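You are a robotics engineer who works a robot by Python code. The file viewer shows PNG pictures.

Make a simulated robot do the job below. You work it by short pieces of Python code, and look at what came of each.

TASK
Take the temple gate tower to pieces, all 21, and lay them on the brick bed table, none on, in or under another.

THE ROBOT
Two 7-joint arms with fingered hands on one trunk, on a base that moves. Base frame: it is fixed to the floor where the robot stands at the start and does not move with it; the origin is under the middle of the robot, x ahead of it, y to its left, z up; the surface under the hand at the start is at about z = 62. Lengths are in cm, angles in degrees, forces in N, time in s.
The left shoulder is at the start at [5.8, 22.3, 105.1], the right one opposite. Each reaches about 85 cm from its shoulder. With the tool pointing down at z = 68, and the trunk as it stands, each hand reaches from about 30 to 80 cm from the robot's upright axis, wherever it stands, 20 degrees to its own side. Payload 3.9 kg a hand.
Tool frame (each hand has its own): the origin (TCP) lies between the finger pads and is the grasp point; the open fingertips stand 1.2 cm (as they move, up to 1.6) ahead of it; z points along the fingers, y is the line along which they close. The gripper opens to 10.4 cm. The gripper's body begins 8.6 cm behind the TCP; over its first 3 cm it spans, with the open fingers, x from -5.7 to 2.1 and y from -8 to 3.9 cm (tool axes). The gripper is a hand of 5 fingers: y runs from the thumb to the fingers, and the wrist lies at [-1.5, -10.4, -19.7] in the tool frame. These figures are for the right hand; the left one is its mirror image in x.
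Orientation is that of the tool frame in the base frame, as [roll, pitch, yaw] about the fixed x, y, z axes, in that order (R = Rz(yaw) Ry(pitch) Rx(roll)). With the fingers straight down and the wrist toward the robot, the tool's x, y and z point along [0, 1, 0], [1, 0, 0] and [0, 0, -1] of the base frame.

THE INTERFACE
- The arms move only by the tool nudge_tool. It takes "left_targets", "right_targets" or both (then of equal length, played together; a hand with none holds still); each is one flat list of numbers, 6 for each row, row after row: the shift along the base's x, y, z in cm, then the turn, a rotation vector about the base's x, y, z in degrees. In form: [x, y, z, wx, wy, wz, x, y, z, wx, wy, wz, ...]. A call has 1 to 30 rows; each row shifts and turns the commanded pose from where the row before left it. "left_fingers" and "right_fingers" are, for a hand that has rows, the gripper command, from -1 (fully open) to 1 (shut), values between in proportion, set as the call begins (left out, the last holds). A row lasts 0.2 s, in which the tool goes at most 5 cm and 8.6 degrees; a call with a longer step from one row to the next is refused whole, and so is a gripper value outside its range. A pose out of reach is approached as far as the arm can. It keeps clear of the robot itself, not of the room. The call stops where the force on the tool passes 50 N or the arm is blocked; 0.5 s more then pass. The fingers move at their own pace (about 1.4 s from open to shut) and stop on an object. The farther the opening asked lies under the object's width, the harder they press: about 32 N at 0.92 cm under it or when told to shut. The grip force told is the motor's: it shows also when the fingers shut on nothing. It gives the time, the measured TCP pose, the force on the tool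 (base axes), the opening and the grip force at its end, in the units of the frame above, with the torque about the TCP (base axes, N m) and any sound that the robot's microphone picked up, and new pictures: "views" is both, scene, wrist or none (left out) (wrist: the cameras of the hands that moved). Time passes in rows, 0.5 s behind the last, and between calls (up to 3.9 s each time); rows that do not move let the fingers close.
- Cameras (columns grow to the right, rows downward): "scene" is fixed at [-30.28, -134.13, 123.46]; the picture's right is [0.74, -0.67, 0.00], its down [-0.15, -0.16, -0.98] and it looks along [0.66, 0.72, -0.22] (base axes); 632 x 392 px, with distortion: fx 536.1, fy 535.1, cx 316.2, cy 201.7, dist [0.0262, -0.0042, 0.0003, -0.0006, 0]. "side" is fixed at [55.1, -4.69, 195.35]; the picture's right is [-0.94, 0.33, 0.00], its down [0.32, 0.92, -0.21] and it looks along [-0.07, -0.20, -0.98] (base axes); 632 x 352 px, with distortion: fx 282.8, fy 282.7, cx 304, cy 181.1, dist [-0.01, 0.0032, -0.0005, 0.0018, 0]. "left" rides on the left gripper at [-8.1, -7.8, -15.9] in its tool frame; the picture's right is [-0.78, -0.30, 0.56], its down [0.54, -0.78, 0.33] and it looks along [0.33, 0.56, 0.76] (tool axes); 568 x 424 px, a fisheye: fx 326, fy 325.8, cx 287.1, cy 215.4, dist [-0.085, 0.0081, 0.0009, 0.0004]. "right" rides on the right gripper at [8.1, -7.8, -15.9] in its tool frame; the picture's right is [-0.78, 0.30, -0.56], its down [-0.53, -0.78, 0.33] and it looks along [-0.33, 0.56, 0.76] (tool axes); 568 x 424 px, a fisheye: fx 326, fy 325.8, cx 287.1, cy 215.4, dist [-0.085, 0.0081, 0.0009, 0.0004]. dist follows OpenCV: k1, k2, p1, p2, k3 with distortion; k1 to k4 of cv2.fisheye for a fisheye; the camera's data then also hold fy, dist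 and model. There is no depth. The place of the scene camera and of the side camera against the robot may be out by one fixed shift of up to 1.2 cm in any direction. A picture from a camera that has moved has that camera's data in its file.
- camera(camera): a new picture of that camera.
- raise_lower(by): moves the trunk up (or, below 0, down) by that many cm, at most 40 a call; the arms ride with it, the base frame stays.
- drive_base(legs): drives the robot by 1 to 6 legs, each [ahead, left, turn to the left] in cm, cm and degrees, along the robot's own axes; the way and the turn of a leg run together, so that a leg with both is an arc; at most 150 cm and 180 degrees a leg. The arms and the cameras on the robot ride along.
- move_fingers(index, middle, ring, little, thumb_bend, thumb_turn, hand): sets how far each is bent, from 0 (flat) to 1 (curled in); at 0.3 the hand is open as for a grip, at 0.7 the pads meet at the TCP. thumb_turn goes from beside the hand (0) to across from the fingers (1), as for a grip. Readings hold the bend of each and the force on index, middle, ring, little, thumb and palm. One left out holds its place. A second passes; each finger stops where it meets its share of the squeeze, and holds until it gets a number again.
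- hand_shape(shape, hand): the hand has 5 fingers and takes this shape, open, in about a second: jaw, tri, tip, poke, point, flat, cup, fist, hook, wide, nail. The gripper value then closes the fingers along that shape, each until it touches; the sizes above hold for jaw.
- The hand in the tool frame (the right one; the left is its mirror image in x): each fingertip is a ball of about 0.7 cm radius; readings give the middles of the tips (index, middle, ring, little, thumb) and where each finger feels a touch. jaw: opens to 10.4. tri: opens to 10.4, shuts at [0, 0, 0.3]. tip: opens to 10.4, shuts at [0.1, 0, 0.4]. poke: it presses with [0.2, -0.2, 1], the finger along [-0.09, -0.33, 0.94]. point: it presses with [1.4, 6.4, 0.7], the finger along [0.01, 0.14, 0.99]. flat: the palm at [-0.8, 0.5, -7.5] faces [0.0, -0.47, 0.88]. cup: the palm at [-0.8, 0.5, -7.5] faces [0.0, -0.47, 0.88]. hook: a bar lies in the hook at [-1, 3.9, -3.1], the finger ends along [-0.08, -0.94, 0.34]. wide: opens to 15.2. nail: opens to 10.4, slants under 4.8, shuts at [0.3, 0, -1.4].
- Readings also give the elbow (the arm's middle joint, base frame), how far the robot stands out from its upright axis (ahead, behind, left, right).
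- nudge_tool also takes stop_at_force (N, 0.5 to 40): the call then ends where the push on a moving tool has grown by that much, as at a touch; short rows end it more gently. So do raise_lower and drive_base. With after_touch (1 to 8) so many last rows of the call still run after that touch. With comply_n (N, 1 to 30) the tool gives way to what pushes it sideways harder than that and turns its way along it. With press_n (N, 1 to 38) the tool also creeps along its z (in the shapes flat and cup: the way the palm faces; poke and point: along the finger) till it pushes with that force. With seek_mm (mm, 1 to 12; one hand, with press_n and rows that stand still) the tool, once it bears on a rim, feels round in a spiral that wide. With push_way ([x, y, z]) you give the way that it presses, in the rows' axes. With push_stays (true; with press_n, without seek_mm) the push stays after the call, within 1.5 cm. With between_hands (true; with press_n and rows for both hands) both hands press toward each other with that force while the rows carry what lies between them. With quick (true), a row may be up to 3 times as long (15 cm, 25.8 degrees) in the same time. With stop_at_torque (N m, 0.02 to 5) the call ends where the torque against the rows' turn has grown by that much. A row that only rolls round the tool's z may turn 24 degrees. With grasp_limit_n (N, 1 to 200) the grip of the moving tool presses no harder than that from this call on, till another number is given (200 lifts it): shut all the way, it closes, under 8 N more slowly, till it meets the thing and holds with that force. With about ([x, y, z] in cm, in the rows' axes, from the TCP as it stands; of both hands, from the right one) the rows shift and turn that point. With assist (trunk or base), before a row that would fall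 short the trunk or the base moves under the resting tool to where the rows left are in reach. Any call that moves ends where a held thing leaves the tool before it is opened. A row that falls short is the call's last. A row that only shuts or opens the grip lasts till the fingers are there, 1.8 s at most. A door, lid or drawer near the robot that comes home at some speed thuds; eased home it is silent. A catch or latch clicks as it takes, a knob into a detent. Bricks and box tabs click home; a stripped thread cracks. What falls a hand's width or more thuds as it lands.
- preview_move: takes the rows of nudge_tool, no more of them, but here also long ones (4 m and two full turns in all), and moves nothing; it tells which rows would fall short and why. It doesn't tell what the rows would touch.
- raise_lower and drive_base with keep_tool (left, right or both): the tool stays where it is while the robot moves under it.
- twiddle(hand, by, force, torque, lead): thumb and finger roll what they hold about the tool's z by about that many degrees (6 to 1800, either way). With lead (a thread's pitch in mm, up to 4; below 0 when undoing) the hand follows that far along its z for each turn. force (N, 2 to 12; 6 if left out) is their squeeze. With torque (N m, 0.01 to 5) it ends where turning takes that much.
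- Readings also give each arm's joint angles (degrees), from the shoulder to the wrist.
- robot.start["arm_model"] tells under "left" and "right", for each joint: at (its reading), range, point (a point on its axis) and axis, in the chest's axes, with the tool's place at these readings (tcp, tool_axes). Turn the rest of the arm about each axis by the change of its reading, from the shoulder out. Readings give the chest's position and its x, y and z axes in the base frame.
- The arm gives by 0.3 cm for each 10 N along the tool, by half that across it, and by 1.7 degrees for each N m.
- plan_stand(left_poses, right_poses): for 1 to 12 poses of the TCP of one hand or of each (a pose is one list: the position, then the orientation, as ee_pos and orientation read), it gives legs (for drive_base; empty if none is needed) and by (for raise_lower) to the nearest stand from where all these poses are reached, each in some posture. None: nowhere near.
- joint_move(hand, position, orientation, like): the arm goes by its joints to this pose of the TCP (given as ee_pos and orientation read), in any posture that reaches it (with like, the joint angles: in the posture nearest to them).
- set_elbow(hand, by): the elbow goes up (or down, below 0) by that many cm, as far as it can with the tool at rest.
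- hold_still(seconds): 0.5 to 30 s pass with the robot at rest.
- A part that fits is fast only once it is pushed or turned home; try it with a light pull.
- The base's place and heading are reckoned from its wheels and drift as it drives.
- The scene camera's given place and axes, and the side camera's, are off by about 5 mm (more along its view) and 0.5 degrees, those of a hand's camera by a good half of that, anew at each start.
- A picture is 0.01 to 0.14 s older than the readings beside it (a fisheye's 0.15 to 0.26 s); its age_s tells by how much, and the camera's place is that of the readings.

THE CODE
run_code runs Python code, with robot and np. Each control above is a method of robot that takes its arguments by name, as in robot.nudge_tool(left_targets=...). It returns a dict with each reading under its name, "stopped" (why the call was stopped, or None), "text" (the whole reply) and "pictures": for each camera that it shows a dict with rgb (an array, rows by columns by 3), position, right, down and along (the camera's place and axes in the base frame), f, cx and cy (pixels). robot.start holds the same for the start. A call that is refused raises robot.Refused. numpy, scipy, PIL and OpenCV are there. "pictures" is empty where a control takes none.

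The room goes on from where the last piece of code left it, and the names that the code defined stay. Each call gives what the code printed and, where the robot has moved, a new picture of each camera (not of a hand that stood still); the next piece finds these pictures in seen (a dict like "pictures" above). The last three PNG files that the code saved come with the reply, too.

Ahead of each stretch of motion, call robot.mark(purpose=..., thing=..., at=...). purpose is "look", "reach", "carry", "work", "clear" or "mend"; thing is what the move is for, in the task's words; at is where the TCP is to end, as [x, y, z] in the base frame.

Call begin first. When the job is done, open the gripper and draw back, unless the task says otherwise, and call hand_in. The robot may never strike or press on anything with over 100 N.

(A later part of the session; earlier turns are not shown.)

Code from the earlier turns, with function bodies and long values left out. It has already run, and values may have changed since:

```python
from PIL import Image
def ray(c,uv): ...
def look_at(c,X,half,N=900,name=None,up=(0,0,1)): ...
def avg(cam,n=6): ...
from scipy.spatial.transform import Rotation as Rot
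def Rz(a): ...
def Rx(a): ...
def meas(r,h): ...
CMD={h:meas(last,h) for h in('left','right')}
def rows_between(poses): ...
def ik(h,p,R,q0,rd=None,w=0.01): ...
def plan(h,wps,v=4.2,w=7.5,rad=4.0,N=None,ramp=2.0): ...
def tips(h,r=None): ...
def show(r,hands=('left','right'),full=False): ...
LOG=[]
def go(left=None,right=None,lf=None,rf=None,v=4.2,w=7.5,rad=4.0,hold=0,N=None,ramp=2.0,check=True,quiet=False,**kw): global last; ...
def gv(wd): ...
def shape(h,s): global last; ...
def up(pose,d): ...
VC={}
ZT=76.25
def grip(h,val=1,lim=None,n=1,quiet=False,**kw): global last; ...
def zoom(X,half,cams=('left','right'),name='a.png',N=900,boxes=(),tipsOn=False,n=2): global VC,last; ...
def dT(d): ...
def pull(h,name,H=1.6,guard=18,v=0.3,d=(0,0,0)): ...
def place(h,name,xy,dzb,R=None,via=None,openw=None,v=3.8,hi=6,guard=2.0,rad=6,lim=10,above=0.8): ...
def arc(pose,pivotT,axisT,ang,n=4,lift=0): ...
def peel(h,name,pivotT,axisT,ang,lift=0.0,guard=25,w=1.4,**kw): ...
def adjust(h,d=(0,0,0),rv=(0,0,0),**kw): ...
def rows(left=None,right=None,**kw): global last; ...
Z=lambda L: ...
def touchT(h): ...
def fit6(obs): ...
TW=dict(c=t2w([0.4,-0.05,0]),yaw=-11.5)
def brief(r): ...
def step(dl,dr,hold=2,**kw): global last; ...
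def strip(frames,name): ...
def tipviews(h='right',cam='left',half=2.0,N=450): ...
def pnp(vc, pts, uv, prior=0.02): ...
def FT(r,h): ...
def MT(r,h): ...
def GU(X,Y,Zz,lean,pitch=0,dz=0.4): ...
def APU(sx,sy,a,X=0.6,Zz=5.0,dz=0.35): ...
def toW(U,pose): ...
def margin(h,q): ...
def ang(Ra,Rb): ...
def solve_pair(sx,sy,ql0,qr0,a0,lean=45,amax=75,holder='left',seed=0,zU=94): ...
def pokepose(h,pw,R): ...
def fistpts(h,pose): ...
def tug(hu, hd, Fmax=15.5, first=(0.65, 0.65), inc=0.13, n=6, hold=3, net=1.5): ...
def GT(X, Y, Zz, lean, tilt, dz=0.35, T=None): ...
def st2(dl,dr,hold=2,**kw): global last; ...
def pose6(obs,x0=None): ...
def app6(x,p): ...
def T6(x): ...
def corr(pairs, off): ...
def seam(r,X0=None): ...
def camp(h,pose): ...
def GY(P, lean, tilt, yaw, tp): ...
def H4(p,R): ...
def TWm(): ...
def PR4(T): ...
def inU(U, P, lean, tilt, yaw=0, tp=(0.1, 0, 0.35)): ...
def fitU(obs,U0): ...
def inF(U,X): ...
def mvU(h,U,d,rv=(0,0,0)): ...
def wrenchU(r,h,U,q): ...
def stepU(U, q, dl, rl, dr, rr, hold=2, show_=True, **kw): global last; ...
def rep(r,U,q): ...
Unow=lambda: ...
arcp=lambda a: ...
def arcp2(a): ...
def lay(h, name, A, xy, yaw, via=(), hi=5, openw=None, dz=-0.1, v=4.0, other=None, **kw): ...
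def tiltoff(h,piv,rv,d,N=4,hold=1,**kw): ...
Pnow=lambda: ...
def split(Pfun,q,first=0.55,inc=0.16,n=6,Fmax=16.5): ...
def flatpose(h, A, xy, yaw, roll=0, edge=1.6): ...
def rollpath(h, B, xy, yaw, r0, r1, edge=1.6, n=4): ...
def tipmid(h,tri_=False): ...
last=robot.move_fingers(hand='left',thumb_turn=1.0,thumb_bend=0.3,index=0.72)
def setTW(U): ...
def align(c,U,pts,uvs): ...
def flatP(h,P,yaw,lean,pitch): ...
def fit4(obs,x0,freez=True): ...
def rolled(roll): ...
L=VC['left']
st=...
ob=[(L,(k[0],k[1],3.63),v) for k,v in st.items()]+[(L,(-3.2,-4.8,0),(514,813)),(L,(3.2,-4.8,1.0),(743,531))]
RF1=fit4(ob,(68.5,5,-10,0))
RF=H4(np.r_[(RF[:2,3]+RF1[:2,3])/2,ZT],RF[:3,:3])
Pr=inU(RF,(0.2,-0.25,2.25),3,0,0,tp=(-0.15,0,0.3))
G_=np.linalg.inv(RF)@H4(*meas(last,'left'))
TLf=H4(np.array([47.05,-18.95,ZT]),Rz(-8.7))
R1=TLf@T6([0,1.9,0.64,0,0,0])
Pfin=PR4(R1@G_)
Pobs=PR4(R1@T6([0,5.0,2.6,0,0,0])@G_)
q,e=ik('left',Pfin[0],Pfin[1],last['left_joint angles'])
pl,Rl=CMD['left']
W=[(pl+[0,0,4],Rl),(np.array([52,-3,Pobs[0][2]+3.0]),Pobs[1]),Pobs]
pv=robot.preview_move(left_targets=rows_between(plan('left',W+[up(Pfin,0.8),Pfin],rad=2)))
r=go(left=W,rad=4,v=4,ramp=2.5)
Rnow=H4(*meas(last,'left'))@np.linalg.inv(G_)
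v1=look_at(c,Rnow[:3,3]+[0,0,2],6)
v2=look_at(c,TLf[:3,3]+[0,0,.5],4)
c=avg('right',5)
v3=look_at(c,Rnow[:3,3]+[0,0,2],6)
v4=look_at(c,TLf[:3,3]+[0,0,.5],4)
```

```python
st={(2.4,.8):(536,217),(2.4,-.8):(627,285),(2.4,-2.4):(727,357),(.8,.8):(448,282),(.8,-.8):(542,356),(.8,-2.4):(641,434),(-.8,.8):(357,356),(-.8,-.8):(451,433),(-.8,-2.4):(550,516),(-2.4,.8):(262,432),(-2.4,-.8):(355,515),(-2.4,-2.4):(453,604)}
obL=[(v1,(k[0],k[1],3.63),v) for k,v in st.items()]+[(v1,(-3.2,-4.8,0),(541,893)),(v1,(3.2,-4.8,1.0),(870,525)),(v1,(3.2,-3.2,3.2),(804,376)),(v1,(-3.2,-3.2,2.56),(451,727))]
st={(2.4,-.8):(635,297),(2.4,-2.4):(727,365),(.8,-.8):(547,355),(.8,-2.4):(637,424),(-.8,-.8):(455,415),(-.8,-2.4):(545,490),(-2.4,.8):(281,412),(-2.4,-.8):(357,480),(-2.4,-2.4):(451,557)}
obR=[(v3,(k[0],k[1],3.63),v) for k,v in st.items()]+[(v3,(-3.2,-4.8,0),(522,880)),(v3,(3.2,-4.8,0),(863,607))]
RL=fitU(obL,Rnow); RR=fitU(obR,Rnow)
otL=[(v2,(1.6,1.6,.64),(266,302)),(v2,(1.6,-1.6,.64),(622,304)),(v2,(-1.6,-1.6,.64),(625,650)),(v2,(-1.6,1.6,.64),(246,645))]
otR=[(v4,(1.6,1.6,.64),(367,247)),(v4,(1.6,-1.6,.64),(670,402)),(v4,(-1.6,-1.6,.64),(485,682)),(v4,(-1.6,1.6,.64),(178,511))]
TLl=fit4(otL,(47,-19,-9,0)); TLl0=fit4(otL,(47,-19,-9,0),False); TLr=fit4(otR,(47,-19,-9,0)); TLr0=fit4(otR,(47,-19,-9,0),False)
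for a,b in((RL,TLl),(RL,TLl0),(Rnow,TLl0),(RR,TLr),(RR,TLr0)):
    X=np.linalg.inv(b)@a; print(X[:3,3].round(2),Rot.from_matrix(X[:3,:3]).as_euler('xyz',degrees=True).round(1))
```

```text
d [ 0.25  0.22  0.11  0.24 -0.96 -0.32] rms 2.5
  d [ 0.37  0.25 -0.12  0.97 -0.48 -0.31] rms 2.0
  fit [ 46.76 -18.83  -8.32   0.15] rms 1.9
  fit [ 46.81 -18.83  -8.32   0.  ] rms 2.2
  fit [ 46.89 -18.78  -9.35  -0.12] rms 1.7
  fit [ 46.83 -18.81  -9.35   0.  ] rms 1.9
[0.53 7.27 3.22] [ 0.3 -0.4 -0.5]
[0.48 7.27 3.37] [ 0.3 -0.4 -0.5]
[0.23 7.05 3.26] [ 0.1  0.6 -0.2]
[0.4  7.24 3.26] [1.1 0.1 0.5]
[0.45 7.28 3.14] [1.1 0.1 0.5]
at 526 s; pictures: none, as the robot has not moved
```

```python
TLf=H4(np.array([46.82,-18.82,ZT]),Rz(-8.8))
Rm=TLf@T6([0.45,7.26,3.25,0.4,0,0]); G_=np.linalg.inv(Rm)@H4(*meas(last,'left'))
R1=TLf@T6([0,1.95,0.64,0,0,0]); Pfin=PR4(R1@G_)
e=meas(last,'left')[0]-CMD['left'][0]
Pc=(Pfin[0]-e*[1,1,0],CMD['left'][1])
r=go(left=[(Pc[0]+[0,0,1.9],Pc[1]),up(Pc,0.45)],rad=1.5,v=2.5,hold=1,quiet=True)
X=np.linalg.inv(TLf)@H4(*meas(last,'left'))@np.linalg.inv(G_); print(X[:3,3].round(2),Rot.from_matrix(X[:3,:3]).as_euler('xyz',degrees=True).round(1))
d=TLf[:3,:3]@(np.array([0,1.95,0.55])-X[:3,3]); 
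r=go(left=[(CMD['left'][0]+d*[0.7,0.7,1],CMD['left'][1])],N=3,hold=2,quiet=True)
X=np.linalg.inv(TLf)@H4(*meas(last,'left'))@np.linalg.inv(G_); print(X[:3,3].round(2),Rot.from_matrix(X[:3,:3]).as_euler('xyz',degrees=True).round(1),r['left_mean force'],r['left_moment'])
zoom(R1[:3,3]+[0,0,1.5],7,cams=('left','scene'),n=4)
```

```text
[0.05 1.88 1.26] [ 0.2 -0.3  0.1]
[0.16 1.91 0.5 ] [ 0.2 -0.4  0. ] [-0.75, 0.64, 3.16] [0.0, -0.02, 0.01]
at 529 s; pictures: scene, left, side, a.png
```

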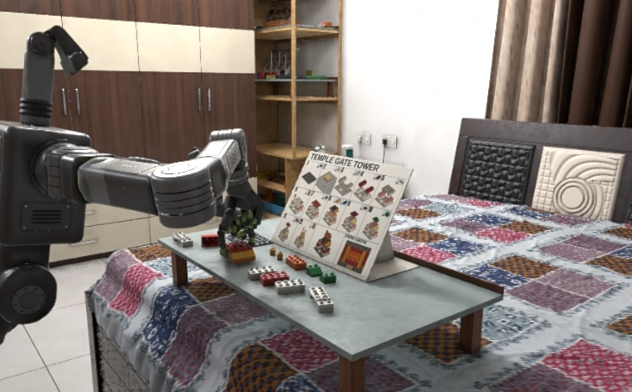

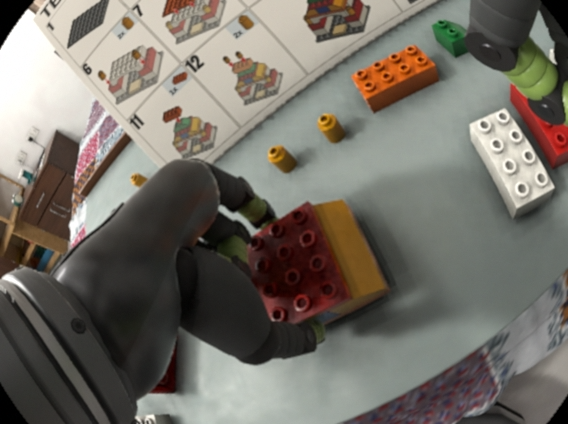

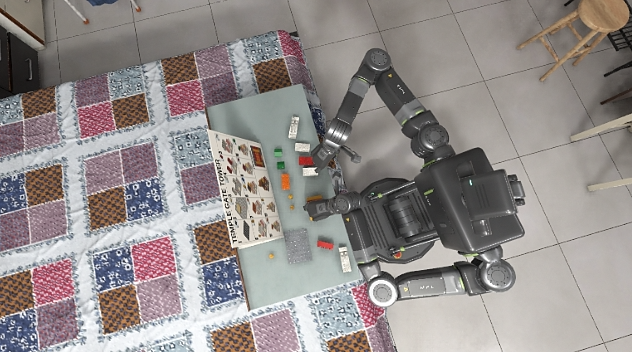

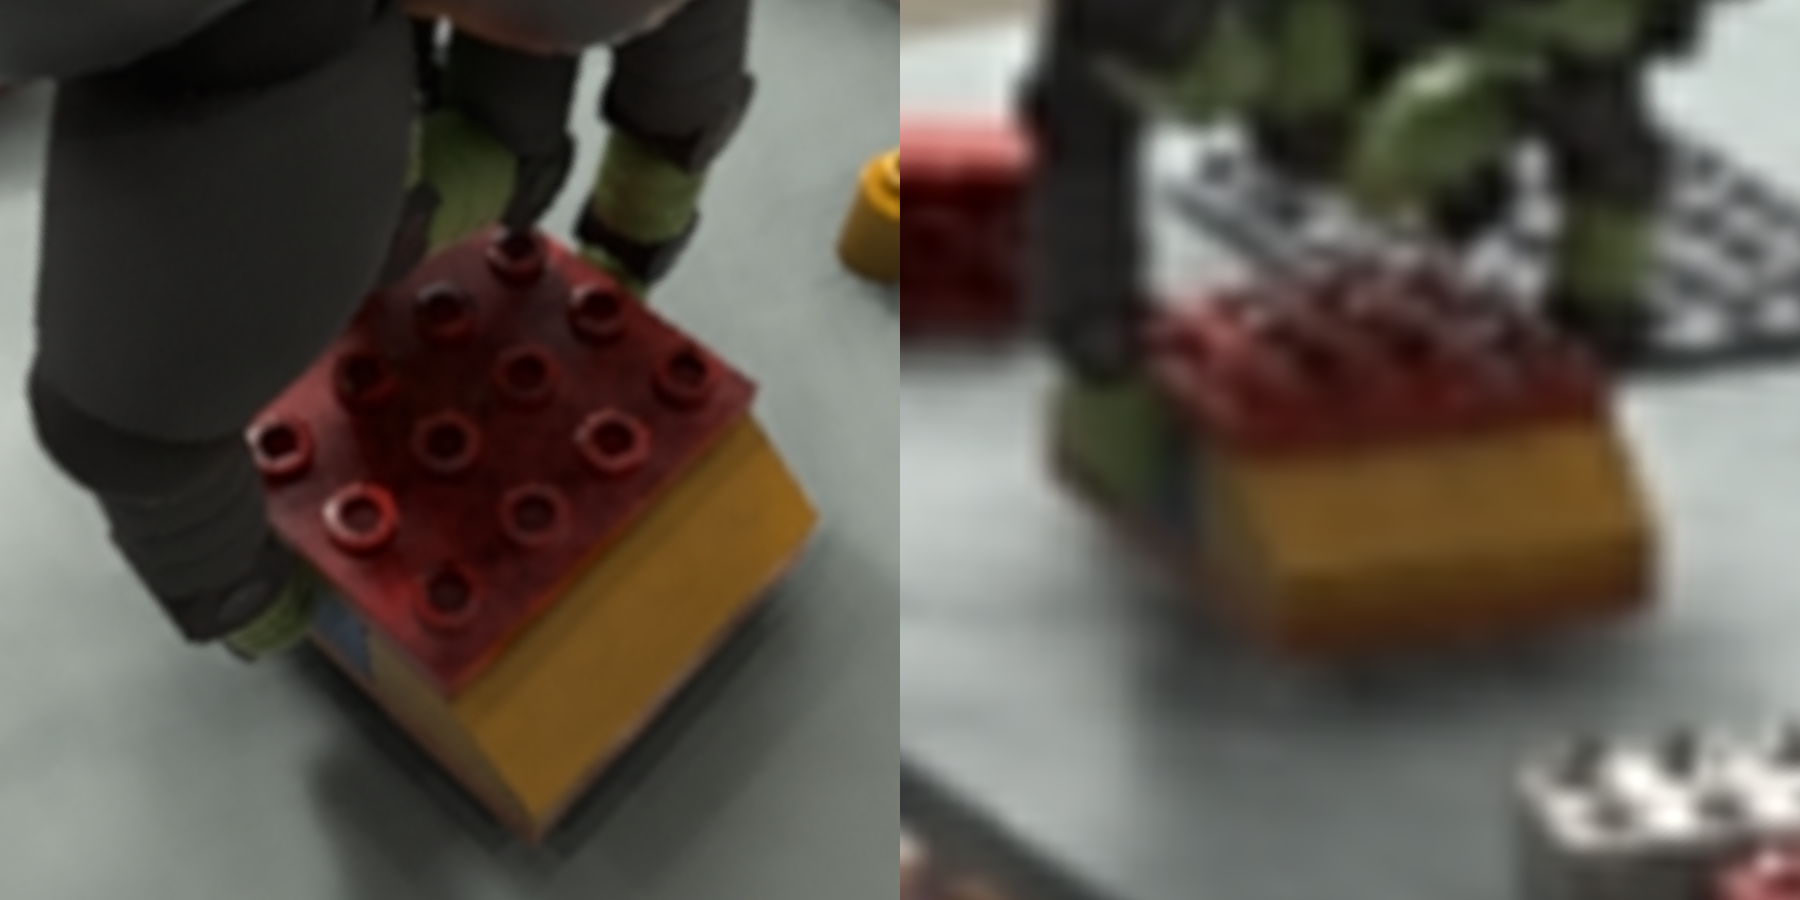

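```python
R1=TLf@T6([0.15,1.92,0.64,0,0,0]); ry=-8.8
def wp(U,p): return (U@np.r_[p,1])[:3]
PL1=flatP('left',wp(R1,(0,4.44,2.2)),ry-88,0,0)
PR1=flatP('right',wp(R1,(0,-2.45,4.2)),30,-7,-20)
robot.mark(purpose='clear',thing='roof',at=(CMD['left'][0]+[0,0,5]).tolist())
grip('left',gv(8.2),quiet=True)
pl,Rl=CMD['left']
WL=[(pl+[0,0,4.5],Rl),(PL1[0]+[0,1.0,5.5],PL1[1])]
WR=[(PR1[0]+[0,-2.5,4.5],PR1[1])]
robot.mark(purpose='reach',thing='roof (left yellow slope with its orange plate)',at=PL1[0].tolist())
a=plan('left',WL,4,7.5,3); n=len(a)-1
b=[CMD['right']]*6+plan('right',WR,N=n-6)
pv=robot.preview_move(left_targets=rows_between(a),right_targets=rows_between(b)); print(n,len(b),pv['text'][:200])
print(min(np.linalg.norm(camp('left',x)-camp('right',y)) for x,y in zip(a,b)), min(np.linalg.norm(camp('left',x)-(y[0]+y[1]@[0,2,-8])) for x,y in zip(a,b)))
```

```text
15 16 every row is in reach
left fingertips at the last pose, as now bent (base frame): [[47.7, -5.6, 82.3], [49.1, -0.6, 87.4], [50.7, -0.4, 88.4], [51.9, -0.5, 89.0], [48.8, 4.1, 82.4]]
right fingertips a
9.533856878015955 7.5806247826388296
at 531 s; pictures: scene, left, side
```

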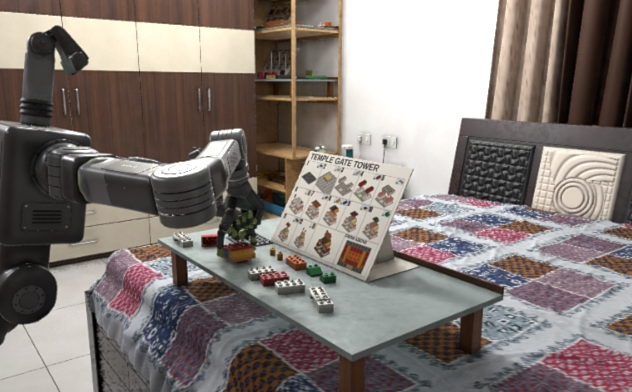

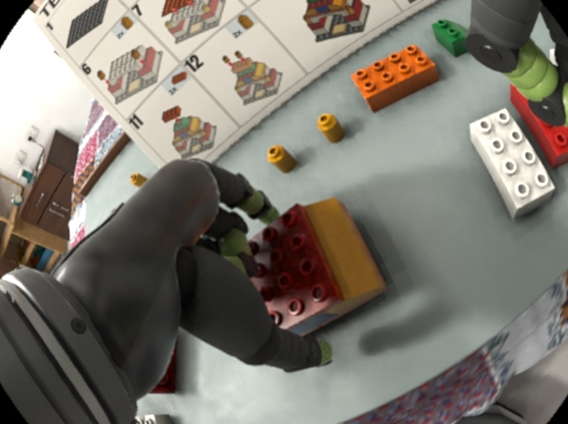

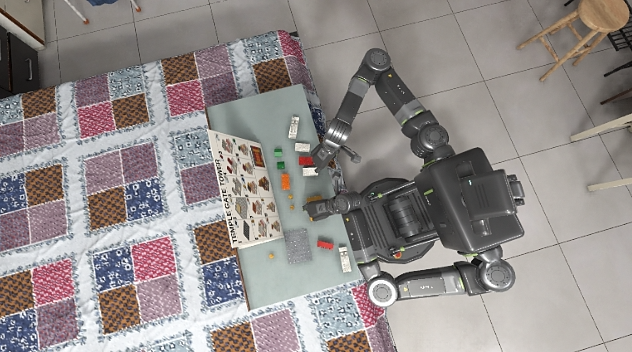

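```python
def gopl(a,b,hold=0,quiet=False,**kw):
    global last
    r=robot.nudge_tool(left_targets=rows_between(a)+[0.]*6*hold,right_targets=rows_between(b)+[0.]*6*hold,**kw); last=r; LOG.append(r)
    for h,pl_ in(('left',a),('right',b)): CMD[h]=meas(r,h) if r['stopped'] else pl_[-1]
    if not quiet or r['stopped']: show(r)
    return r
r=gopl(a,b)
shape('left','flat'); shape('right','flat')
print(inF(R1,tips('left')).round(2),inF(R1,tips('right')).round(2))
zoom(R1[:3,3]+[0,0,2.5],8,n=4)
```

```text
L p [48.23 -1.1  82.54] T [-11.31   1.09   6.29] err [ 0.13 -0.19 -0.11] [ 0.   0.2 -0.1] F [0.5, 0.3, -0.2] M [0.0, 0.01, 0.02] w 8.24 g 0.0 ff [0.0, 0.0, 0.0, 0.0, 0.1, 0.0]
R p [ 37.25 -26.25  87.29] T [-16.97 -25.76  11.04] err [-0.01  0.17 -0.22] [-0.4  0.  -0.2] F [0.5, 0.7, 0.0] M [-0.03, 0.01, -0.04] w 4.35 g 0.0 ff [0.0, 0.1, 0.0, 0.1, 0.1, 0.0]
left flat [[-1.2, 9.3, -2.12], [1.15, 9.83, -1.24], [3.28, 9.27, -1.85], [5.48, 6.86, -2.91], [-4.73, 5.36, -4.58]] [0.03, 0.05, 0.04, 0.13, 0.33, 0.11] 9.57
right flat [[1.02, 9.23, -1.98], [-1.15, 9.93, -1.28], [-3.21, 9.3, -1.89], [-5.58, 6.89, -2.9], [4.89, 5.06, -4.42]] [0.05, 0.05, 0.04, 0.13, 0.35, 0.25] 9.61
[[-2.29  6.03  8.1 ]
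 [-0.06  5.19  7.59]
 [ 2.25  6.2   8.06]
 [ 4.34  8.36  9.25]
 [-5.5  10.1  10.33]] [[ -1.88  -3.98   9.16]
 [ -0.27  -5.32   8.01]
 [  0.76  -7.23   8.56]
 [  0.87 -10.43  10.05]
 [ -6.4   -3.23  13.32]]
at 537 s; pictures: scene, right, left, side, a.png
```

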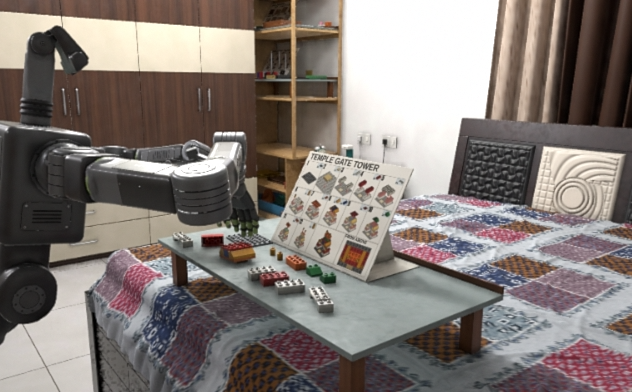

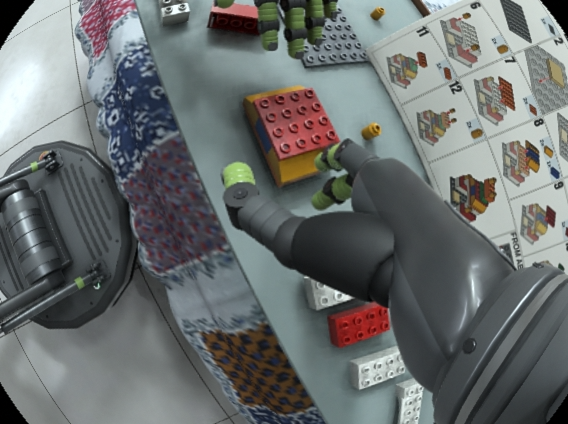

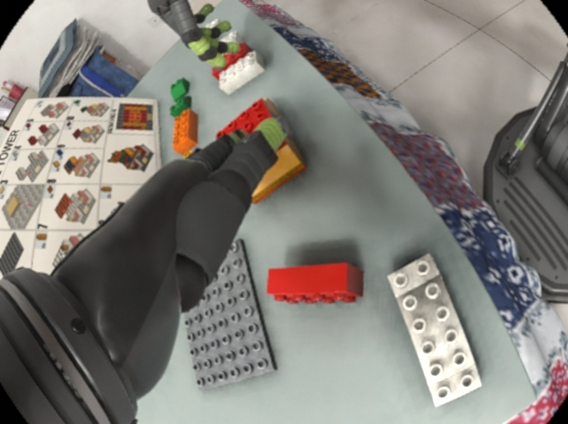

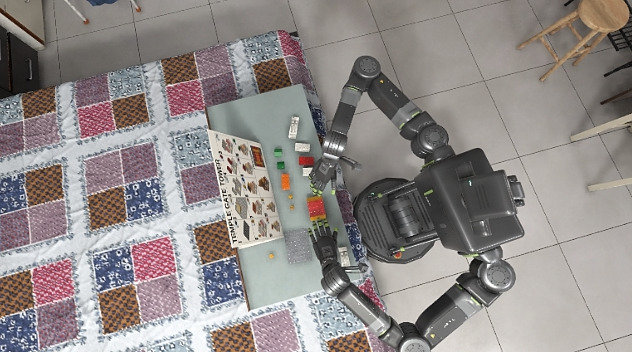

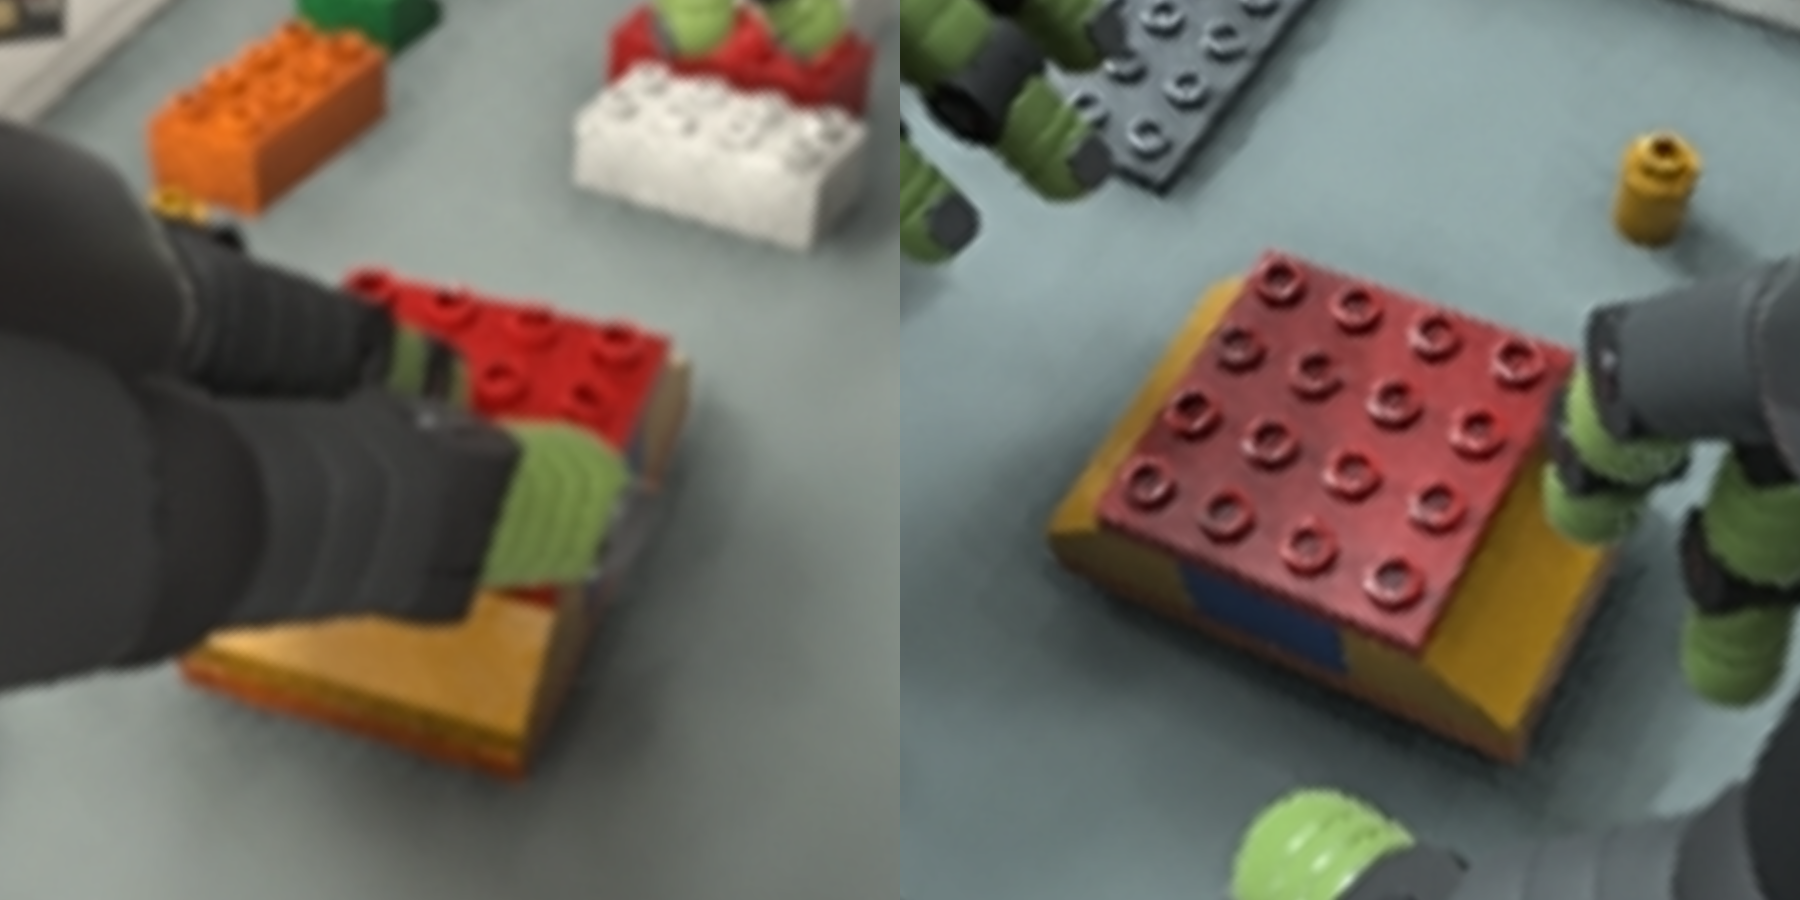

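```python
L,Rr_=VC['left'],VC['right']
rows=[((381,279),(457,306),(535,333),(619,361)),((340,344),(417,372),(495,401),(579,431)),((292,411),(372,442),(453,472),(538,505)),((248,481),(327,513),(410,546),(495,580))]
obR=[(Rr_,(x,y,3.63),uv) for x,row in zip((2.4,.8,-.8,-2.4),rows) for y,uv in zip((2.4,.8,-.8,-2.4),row)]+[(Rr_,(-3.2,-4.8,0),(620,763)),(Rr_,(-3.2,-4.8,1.0),(616,731)),(Rr_,(-3.2,4.8,1.0),(147,531)),(Rr_,(-3.2,-1.6,.64),(449,676))]
obL=[(L,(x,-2.4,3.63),uv) for x,uv in zip((2.4,.8,-.8,-2.4),((370,281),(452,300),(535,318),(619,335)))]+[(L,(-3.2,4.8,0),(521,781)),(L,(-3.2,4.8,1.0),(525,745)),(L,(3.2,4.8,0),(185,680)),(L,(-3.2,-3.2,3.2),(673,338)),(L,(-3.2,3.2,2.56),(556,603))]
Rt=R1@H4(np.array([0,-0.32,0])-Rx(-7.2)@np.array([0,-0.32,0]),Rx(-7.2))
RR=fitU(obR,Rt); RL=fitU(obL,Rt); RB=fitU(obL+obR,Rt)
for X in (RR,RL,RB):
    X=np.linalg.inv(TLf)@X; print((X@np.array([0,0,0,1]))[:3].round(2),Rot.from_matrix(X[:3,:3]).as_euler('xyz',degrees=True).round(1))
last=robot.hold_still(seconds=0.5) if False else last
print(robot.camera(camera='right')['text'][:600])
```

```text
d [ 0.23  0.05 -0.5   1.27 -1.74  0.73] rms 2.7
  d [ 0.08 -0.4   0.16  0.72  0.41  0.58] rms 2.0
  d [-0.08 -0.26  0.19  0.81 -0.83  0.58] rms 6.8
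[0.38 1.9  0.1 ] [-5.9 -1.6  0.9]
[0.23 1.54 0.81] [-6.5  0.5  0.5]
[0.07 1.68 0.82] [-6.4 -0.8  0.7]
taken
at 537 s; pictures: none, as the robot has not moved
```

```python
R1=TLf@T6([0.12,1.86,0.64,0,0,0.6]); ry=-8.2
TW['c']=np.r_[R1[:2,3],ZT]; TW['yaw']=ry
PR1=flatP('right',wp(R1,(0,-2.4,4.15)),30,-7,-20)
PL1=flatP('left',wp(R1,(0,4.44,2.2)),ry-88,0,0)
dY=R1[:3,1]
r=go(right=[(PR1[0]+0.4*dY+[0,0,2.0],PR1[1]),(PR1[0]+0.4*dY+[0,0,0.45],PR1[1]),(PR1[0]+[0,0,-0.3],PR1[1])],left=[(PL1[0]+0.7*dY+[0,0,0.9],PL1[1])],rad=0.6,v=1.6,N=7,hold=2,quiet=True)
print(inF(R1,tips('left')).round(2),inF(R1,tips('right')).round(2),FT(r,'right'),r['right_finger forces'],FT(r,'left'))
zoom(R1[:3,3]+[0,0,2.5],7,n=3)
c=avg('scene',5); look_at(c,R1[:3,3]+[0,0,2.5],8,900,name='o.png');
```

```text
[[-2.44  5.97  3.51]
 [-0.21  5.13  3.01]
 [ 2.1   6.14  3.5 ]
 [ 4.18  8.28  4.71]
 [-5.48  9.97  5.75]] [[-1.94 -1.06  5.06]
 [ 0.11 -2.03  4.12]
 [ 0.81 -4.36  4.45]
 [ 1.1  -7.41  6.08]
 [-5.7  -0.94  8.8 ]] [-1.25 -0.31  5.45] [0.0, 5.8, 0.0, 0.1, 0.1, 0.1] [ 0.16 -0.12 -0.1 ]
at 539 s; pictures: scene, right, left, side, a.png, o.png
```

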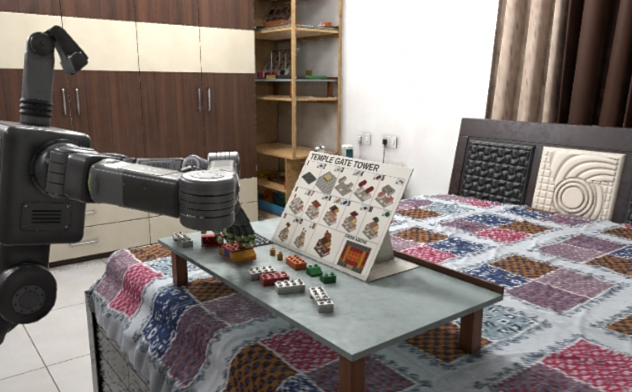

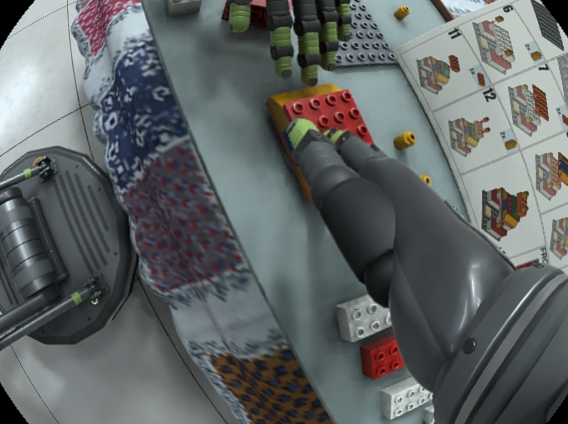

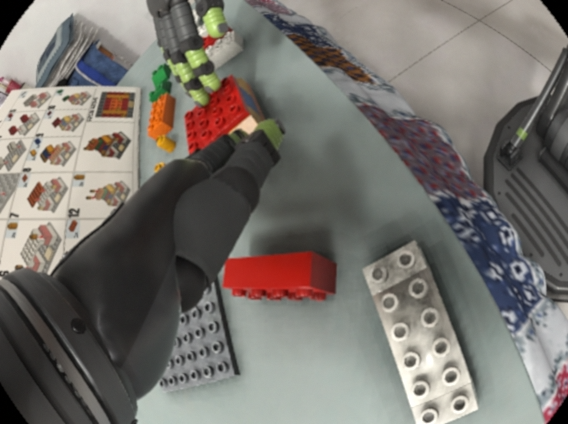

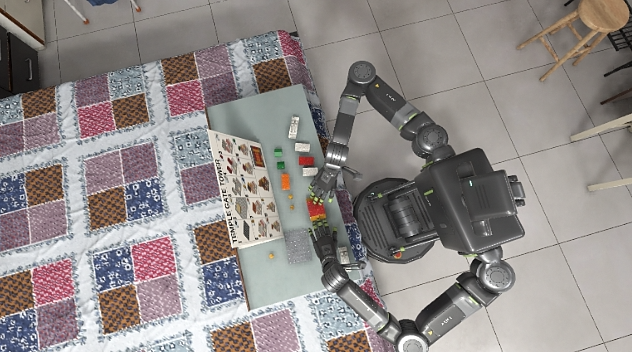

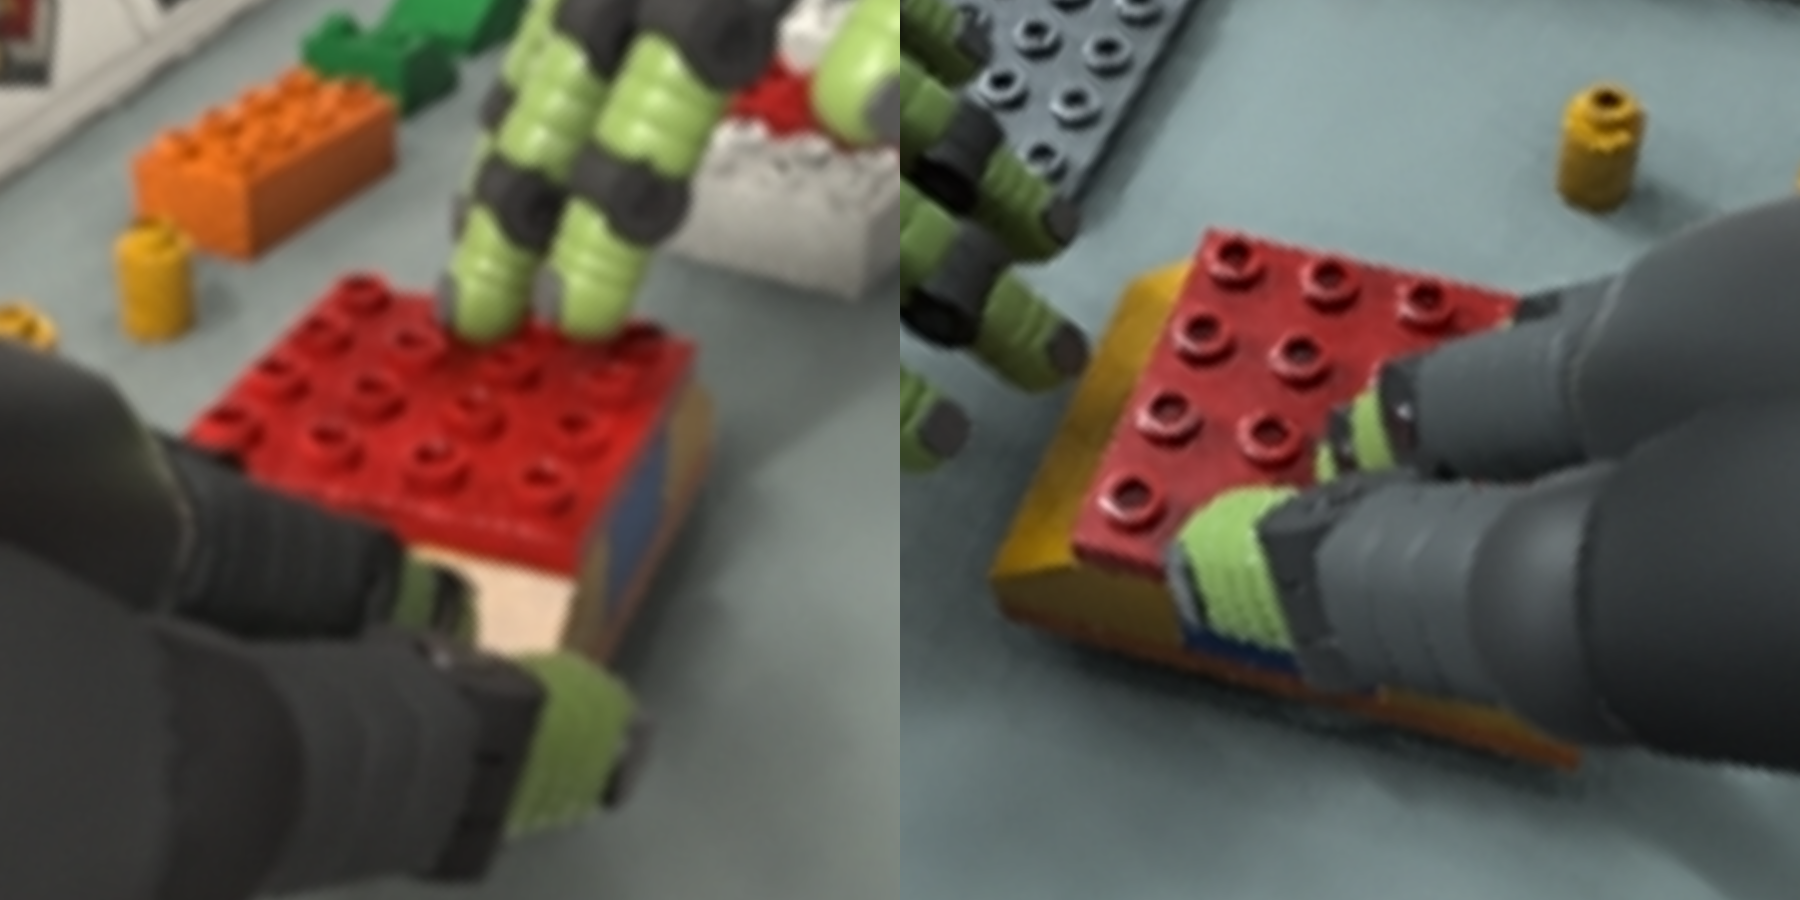

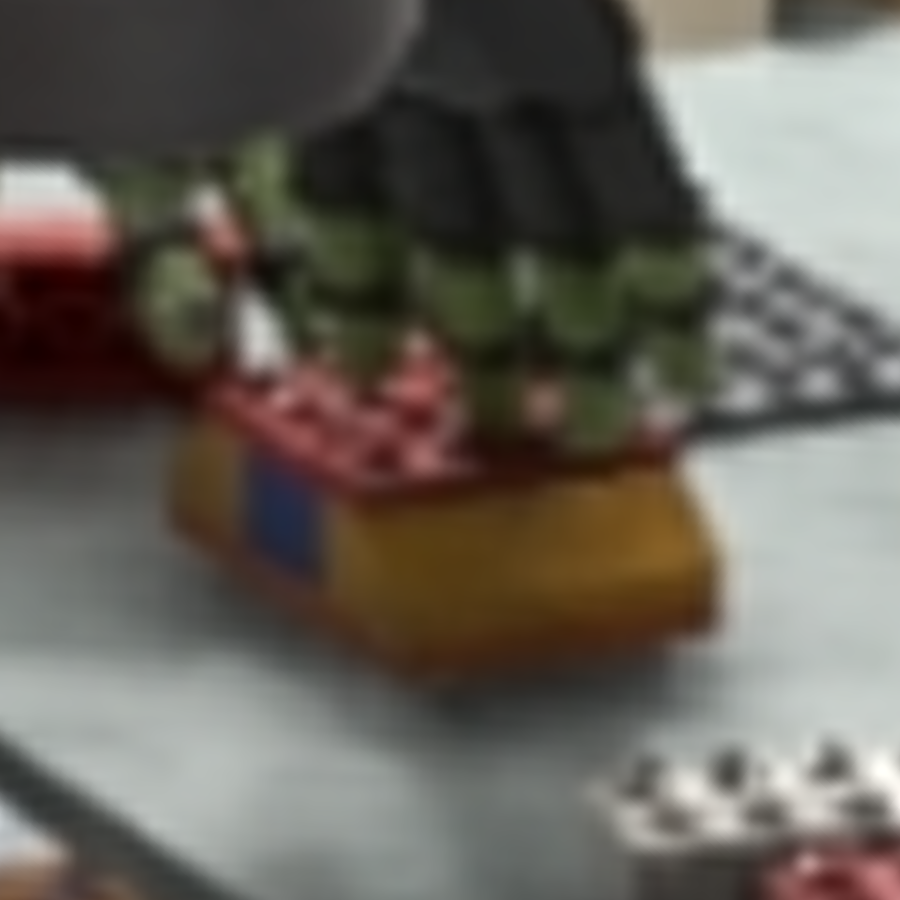

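```python
L,Rr_=VC['left'],VC['right']
obL=[(L,(2.4,-2.4,3.63),(363,290)),(L,(2.4,-.8,3.63),(321,329)),(L,(2.4,.8,3.63),(277,372)),(L,(2.4,2.4,3.63),(229,421)),(L,(.8,-.8,3.63),(413,343)),(L,(.8,.8,3.63),(372,388)),(L,(.8,2.4,3.63),(328,437)),(L,(-.8,.8,3.63),(471,406)),(L,(-.8,2.4,3.63),(433,455)),(L,(-2.4,2.4,3.63),(541,477)),(L,(-2.4,.8,3.63),(577,425)),(L,(-2.4,-2.4,3.63),(642,333)),(L,(-3.2,3.2,2.56),(574,578))]
obR=[(Rr_,(2.4,2.4,3.63),(335,253)),(Rr_,(2.4,.8,3.63),(431,275)),(Rr_,(2.4,-.8,3.63),(528,297)),(Rr_,(.8,2.4,3.63),(302,328)),(Rr_,(.8,.8,3.63),(400,352)),(Rr_,(-.8,2.4,3.63),(268,409)),(Rr_,(-.8,.8,3.63),(369,432)),(Rr_,(-2.4,2.4,3.63),(231,495)),(Rr_,(-3.2,4.8,1.0),(90,577)),(Rr_,(-3.2,-4.8,0),(682,770))]
RL=fitU(obL,R1); RR=fitU(obR,R1)
def onz(c,U,uv,z):
    o=inF(U,c['position'])[0]; d=ray(c,np.array(uv))@U[:3,:3]; return o+d*(z-o[2])/d[2]
for z in (3.95,4.1,4.25): print('R middle',onz(L,RL,(487,300),z).round(2))
for z in (2.7,3.0,3.3): print('L middle',onz(Rr_,RR,(140,350),z).round(2))
```

```text
d [0.   0.1  0.22 0.47 1.27 1.57] rms 1.3
  d [ 0.21  0.25 -0.16 -0.24 -1.49  1.29] rms 2.7
R middle [ 0.06 -2.08  3.95]
R middle [-0.06 -1.78  4.1 ]
R middle [-0.17 -1.47  4.25]
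L middle [0.27 5.11 2.7 ]
L middle [0.08 4.98 3.  ]
L middle [-0.12  4.84  3.3 ]
at 539 s; pictures: none, as the robot has not moved
```

```python
robot.mark(purpose='work',thing='roof (press the left slope and orange plate off)',at=(PL1[0]+[0,0,-2]).tolist())
p,R=CMD['right']
r=go(right=[(p+[0,0,0.75]-0.1*dY,R),(p+[0,0,0.75]-0.62*dY,R),(p+[0,0,-0.45]-0.68*dY,R)],rad=0.25,N=6,hold=1,quiet=True)
print(inF(R1,tips('right'))[[0,1,2]].round(2),FT(r,'right'),r['right_finger forces'])
zoom(R1[:3,3]+[0,0,2.5],7,n=3)
```

```text
[[-2.01 -1.66  4.86]
 [-0.08 -2.83  3.77]
 [ 0.74 -4.95  4.25]] [-2.13 -0.61  8.1 ] [0.1, 10.1, 0.0, 0.0, 0.0, 0.0]
at 541 s; pictures: scene, right, side, a.png
```

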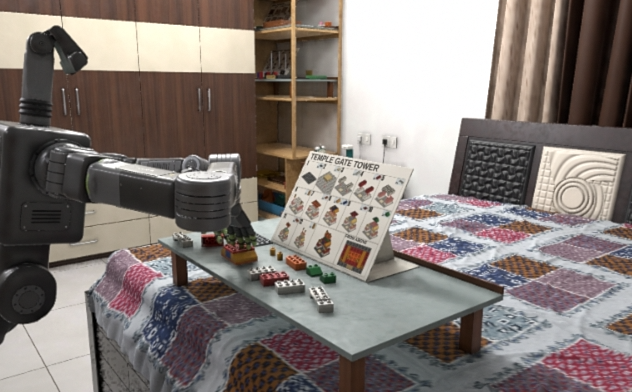

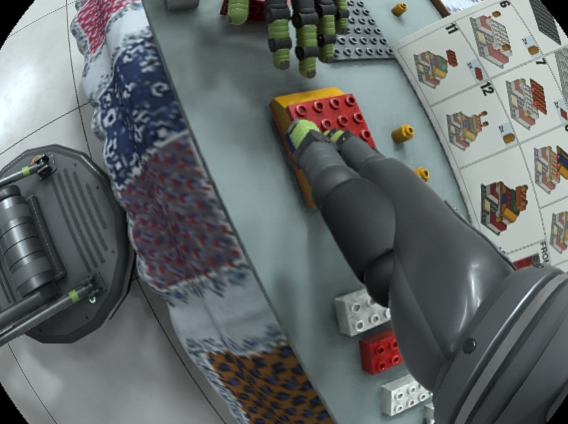

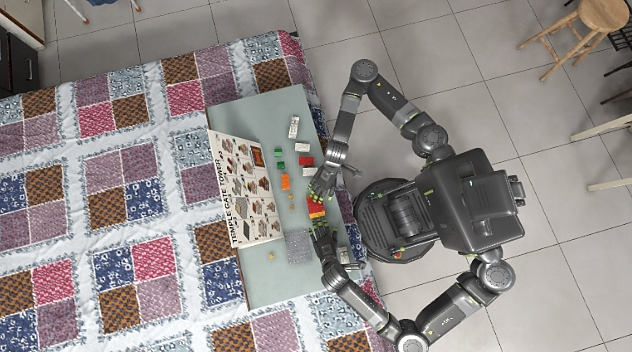

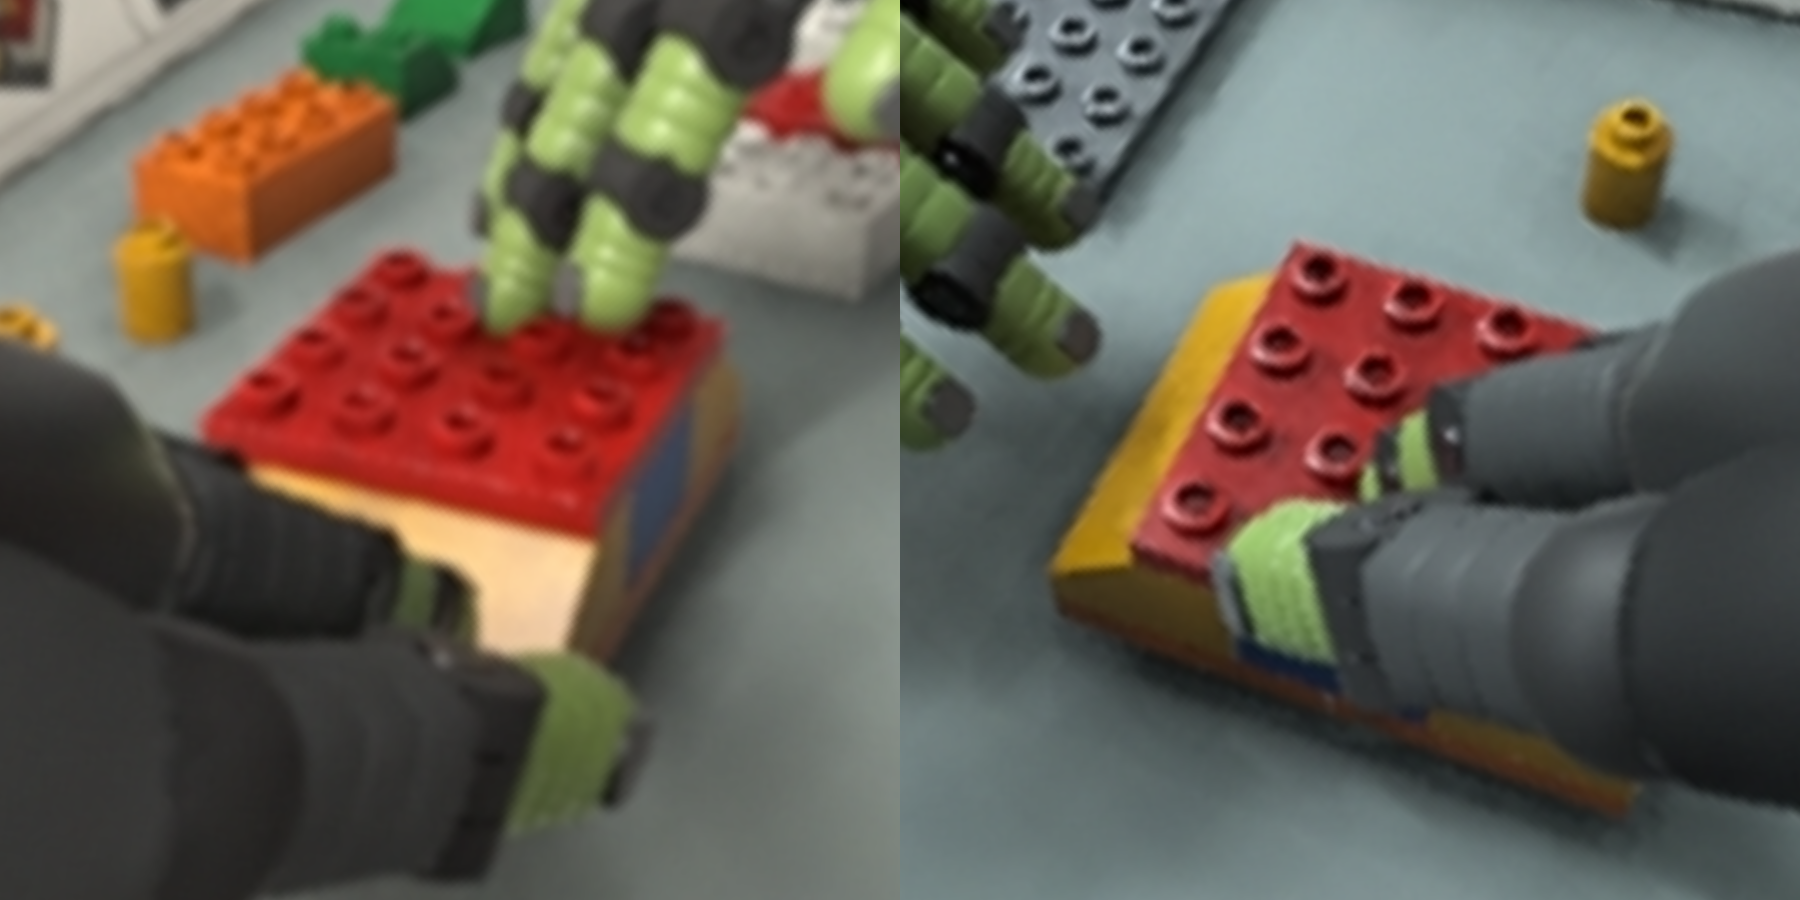

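```python
L,Rr_=VC['left'],VC['right']
obL=[(L,(2.4,-2.4,3.63),(399,264)),(L,(2.4,-.8,3.63),(358,299)),(L,(2.4,.8,3.63),(314,340)),(L,(2.4,2.4,3.63),(267,385)),(L,(.8,-.8,3.63),(448,314)),(L,(.8,.8,3.63),(408,356)),(L,(.8,2.4,3.63),(363,402)),(L,(-.8,.8,3.63),(503,374)),(L,(-.8,2.4,3.63),(463,422)),(L,(-2.4,2.4,3.63),(566,443)),(L,(-2.4,.8,3.63),(604,392)),(L,(-3.2,3.2,2.56),(596,540)),(L,(3.2,3.2,3.2),(203,416))]
obR=[(Rr_,(2.4,2.4,3.63),(420,268)),(Rr_,(2.4,.8,3.63),(514,296)),(Rr_,(2.4,-.8,3.63),(609,323)),(Rr_,(.8,2.4,3.63),(381,341)),(Rr_,(.8,.8,3.63),(476,370)),(Rr_,(-.8,2.4,3.63),(339,418)),(Rr_,(-.8,.8,3.63),(437,449)),(Rr_,(-2.4,2.4,3.63),(296,501)),(Rr_,(-3.2,4.8,1.0),(150,572)),(Rr_,(-3.2,-4.8,0),(728,820))]
RL2=fitU(obL,R1); RR2=fitU(obR,R1)
p,R=CMD['right']
robot.mark(purpose='mend',thing='roof (finger on the red plate)',at=(p+[0,0,1.5]-1.3*dY).tolist())
r=go(right=[(p+[0,0,1.9],R),(p+[0,0,1.9]-1.35*dY,R)],rad=0.5,N=4,hold=0,quiet=True)
print(inF(R1,tips('right'))[[0,1,2]].round(2),FT(r,'right'),r['right_finger forces'])
zoom(R1[:3,3]+[0,0,2.5],7,n=3)
```

```text
d [ 0.15 -1.37  0.03  0.33  0.38  0.39] rms 1.8
  d [ 0.19 -0.9  -0.13  0.02 -1.91 -0.95] rms 2.6
[[-2.   -3.22  6.33]
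 [-0.01 -4.37  5.16]
 [ 0.73 -6.52  5.7 ]] [ 0.11 -0.08 -0.3 ] [0.0, 0.0, 0.0, 0.0, 0.0, 0.0]
at 542 s; pictures: scene, right, side, a.png
```

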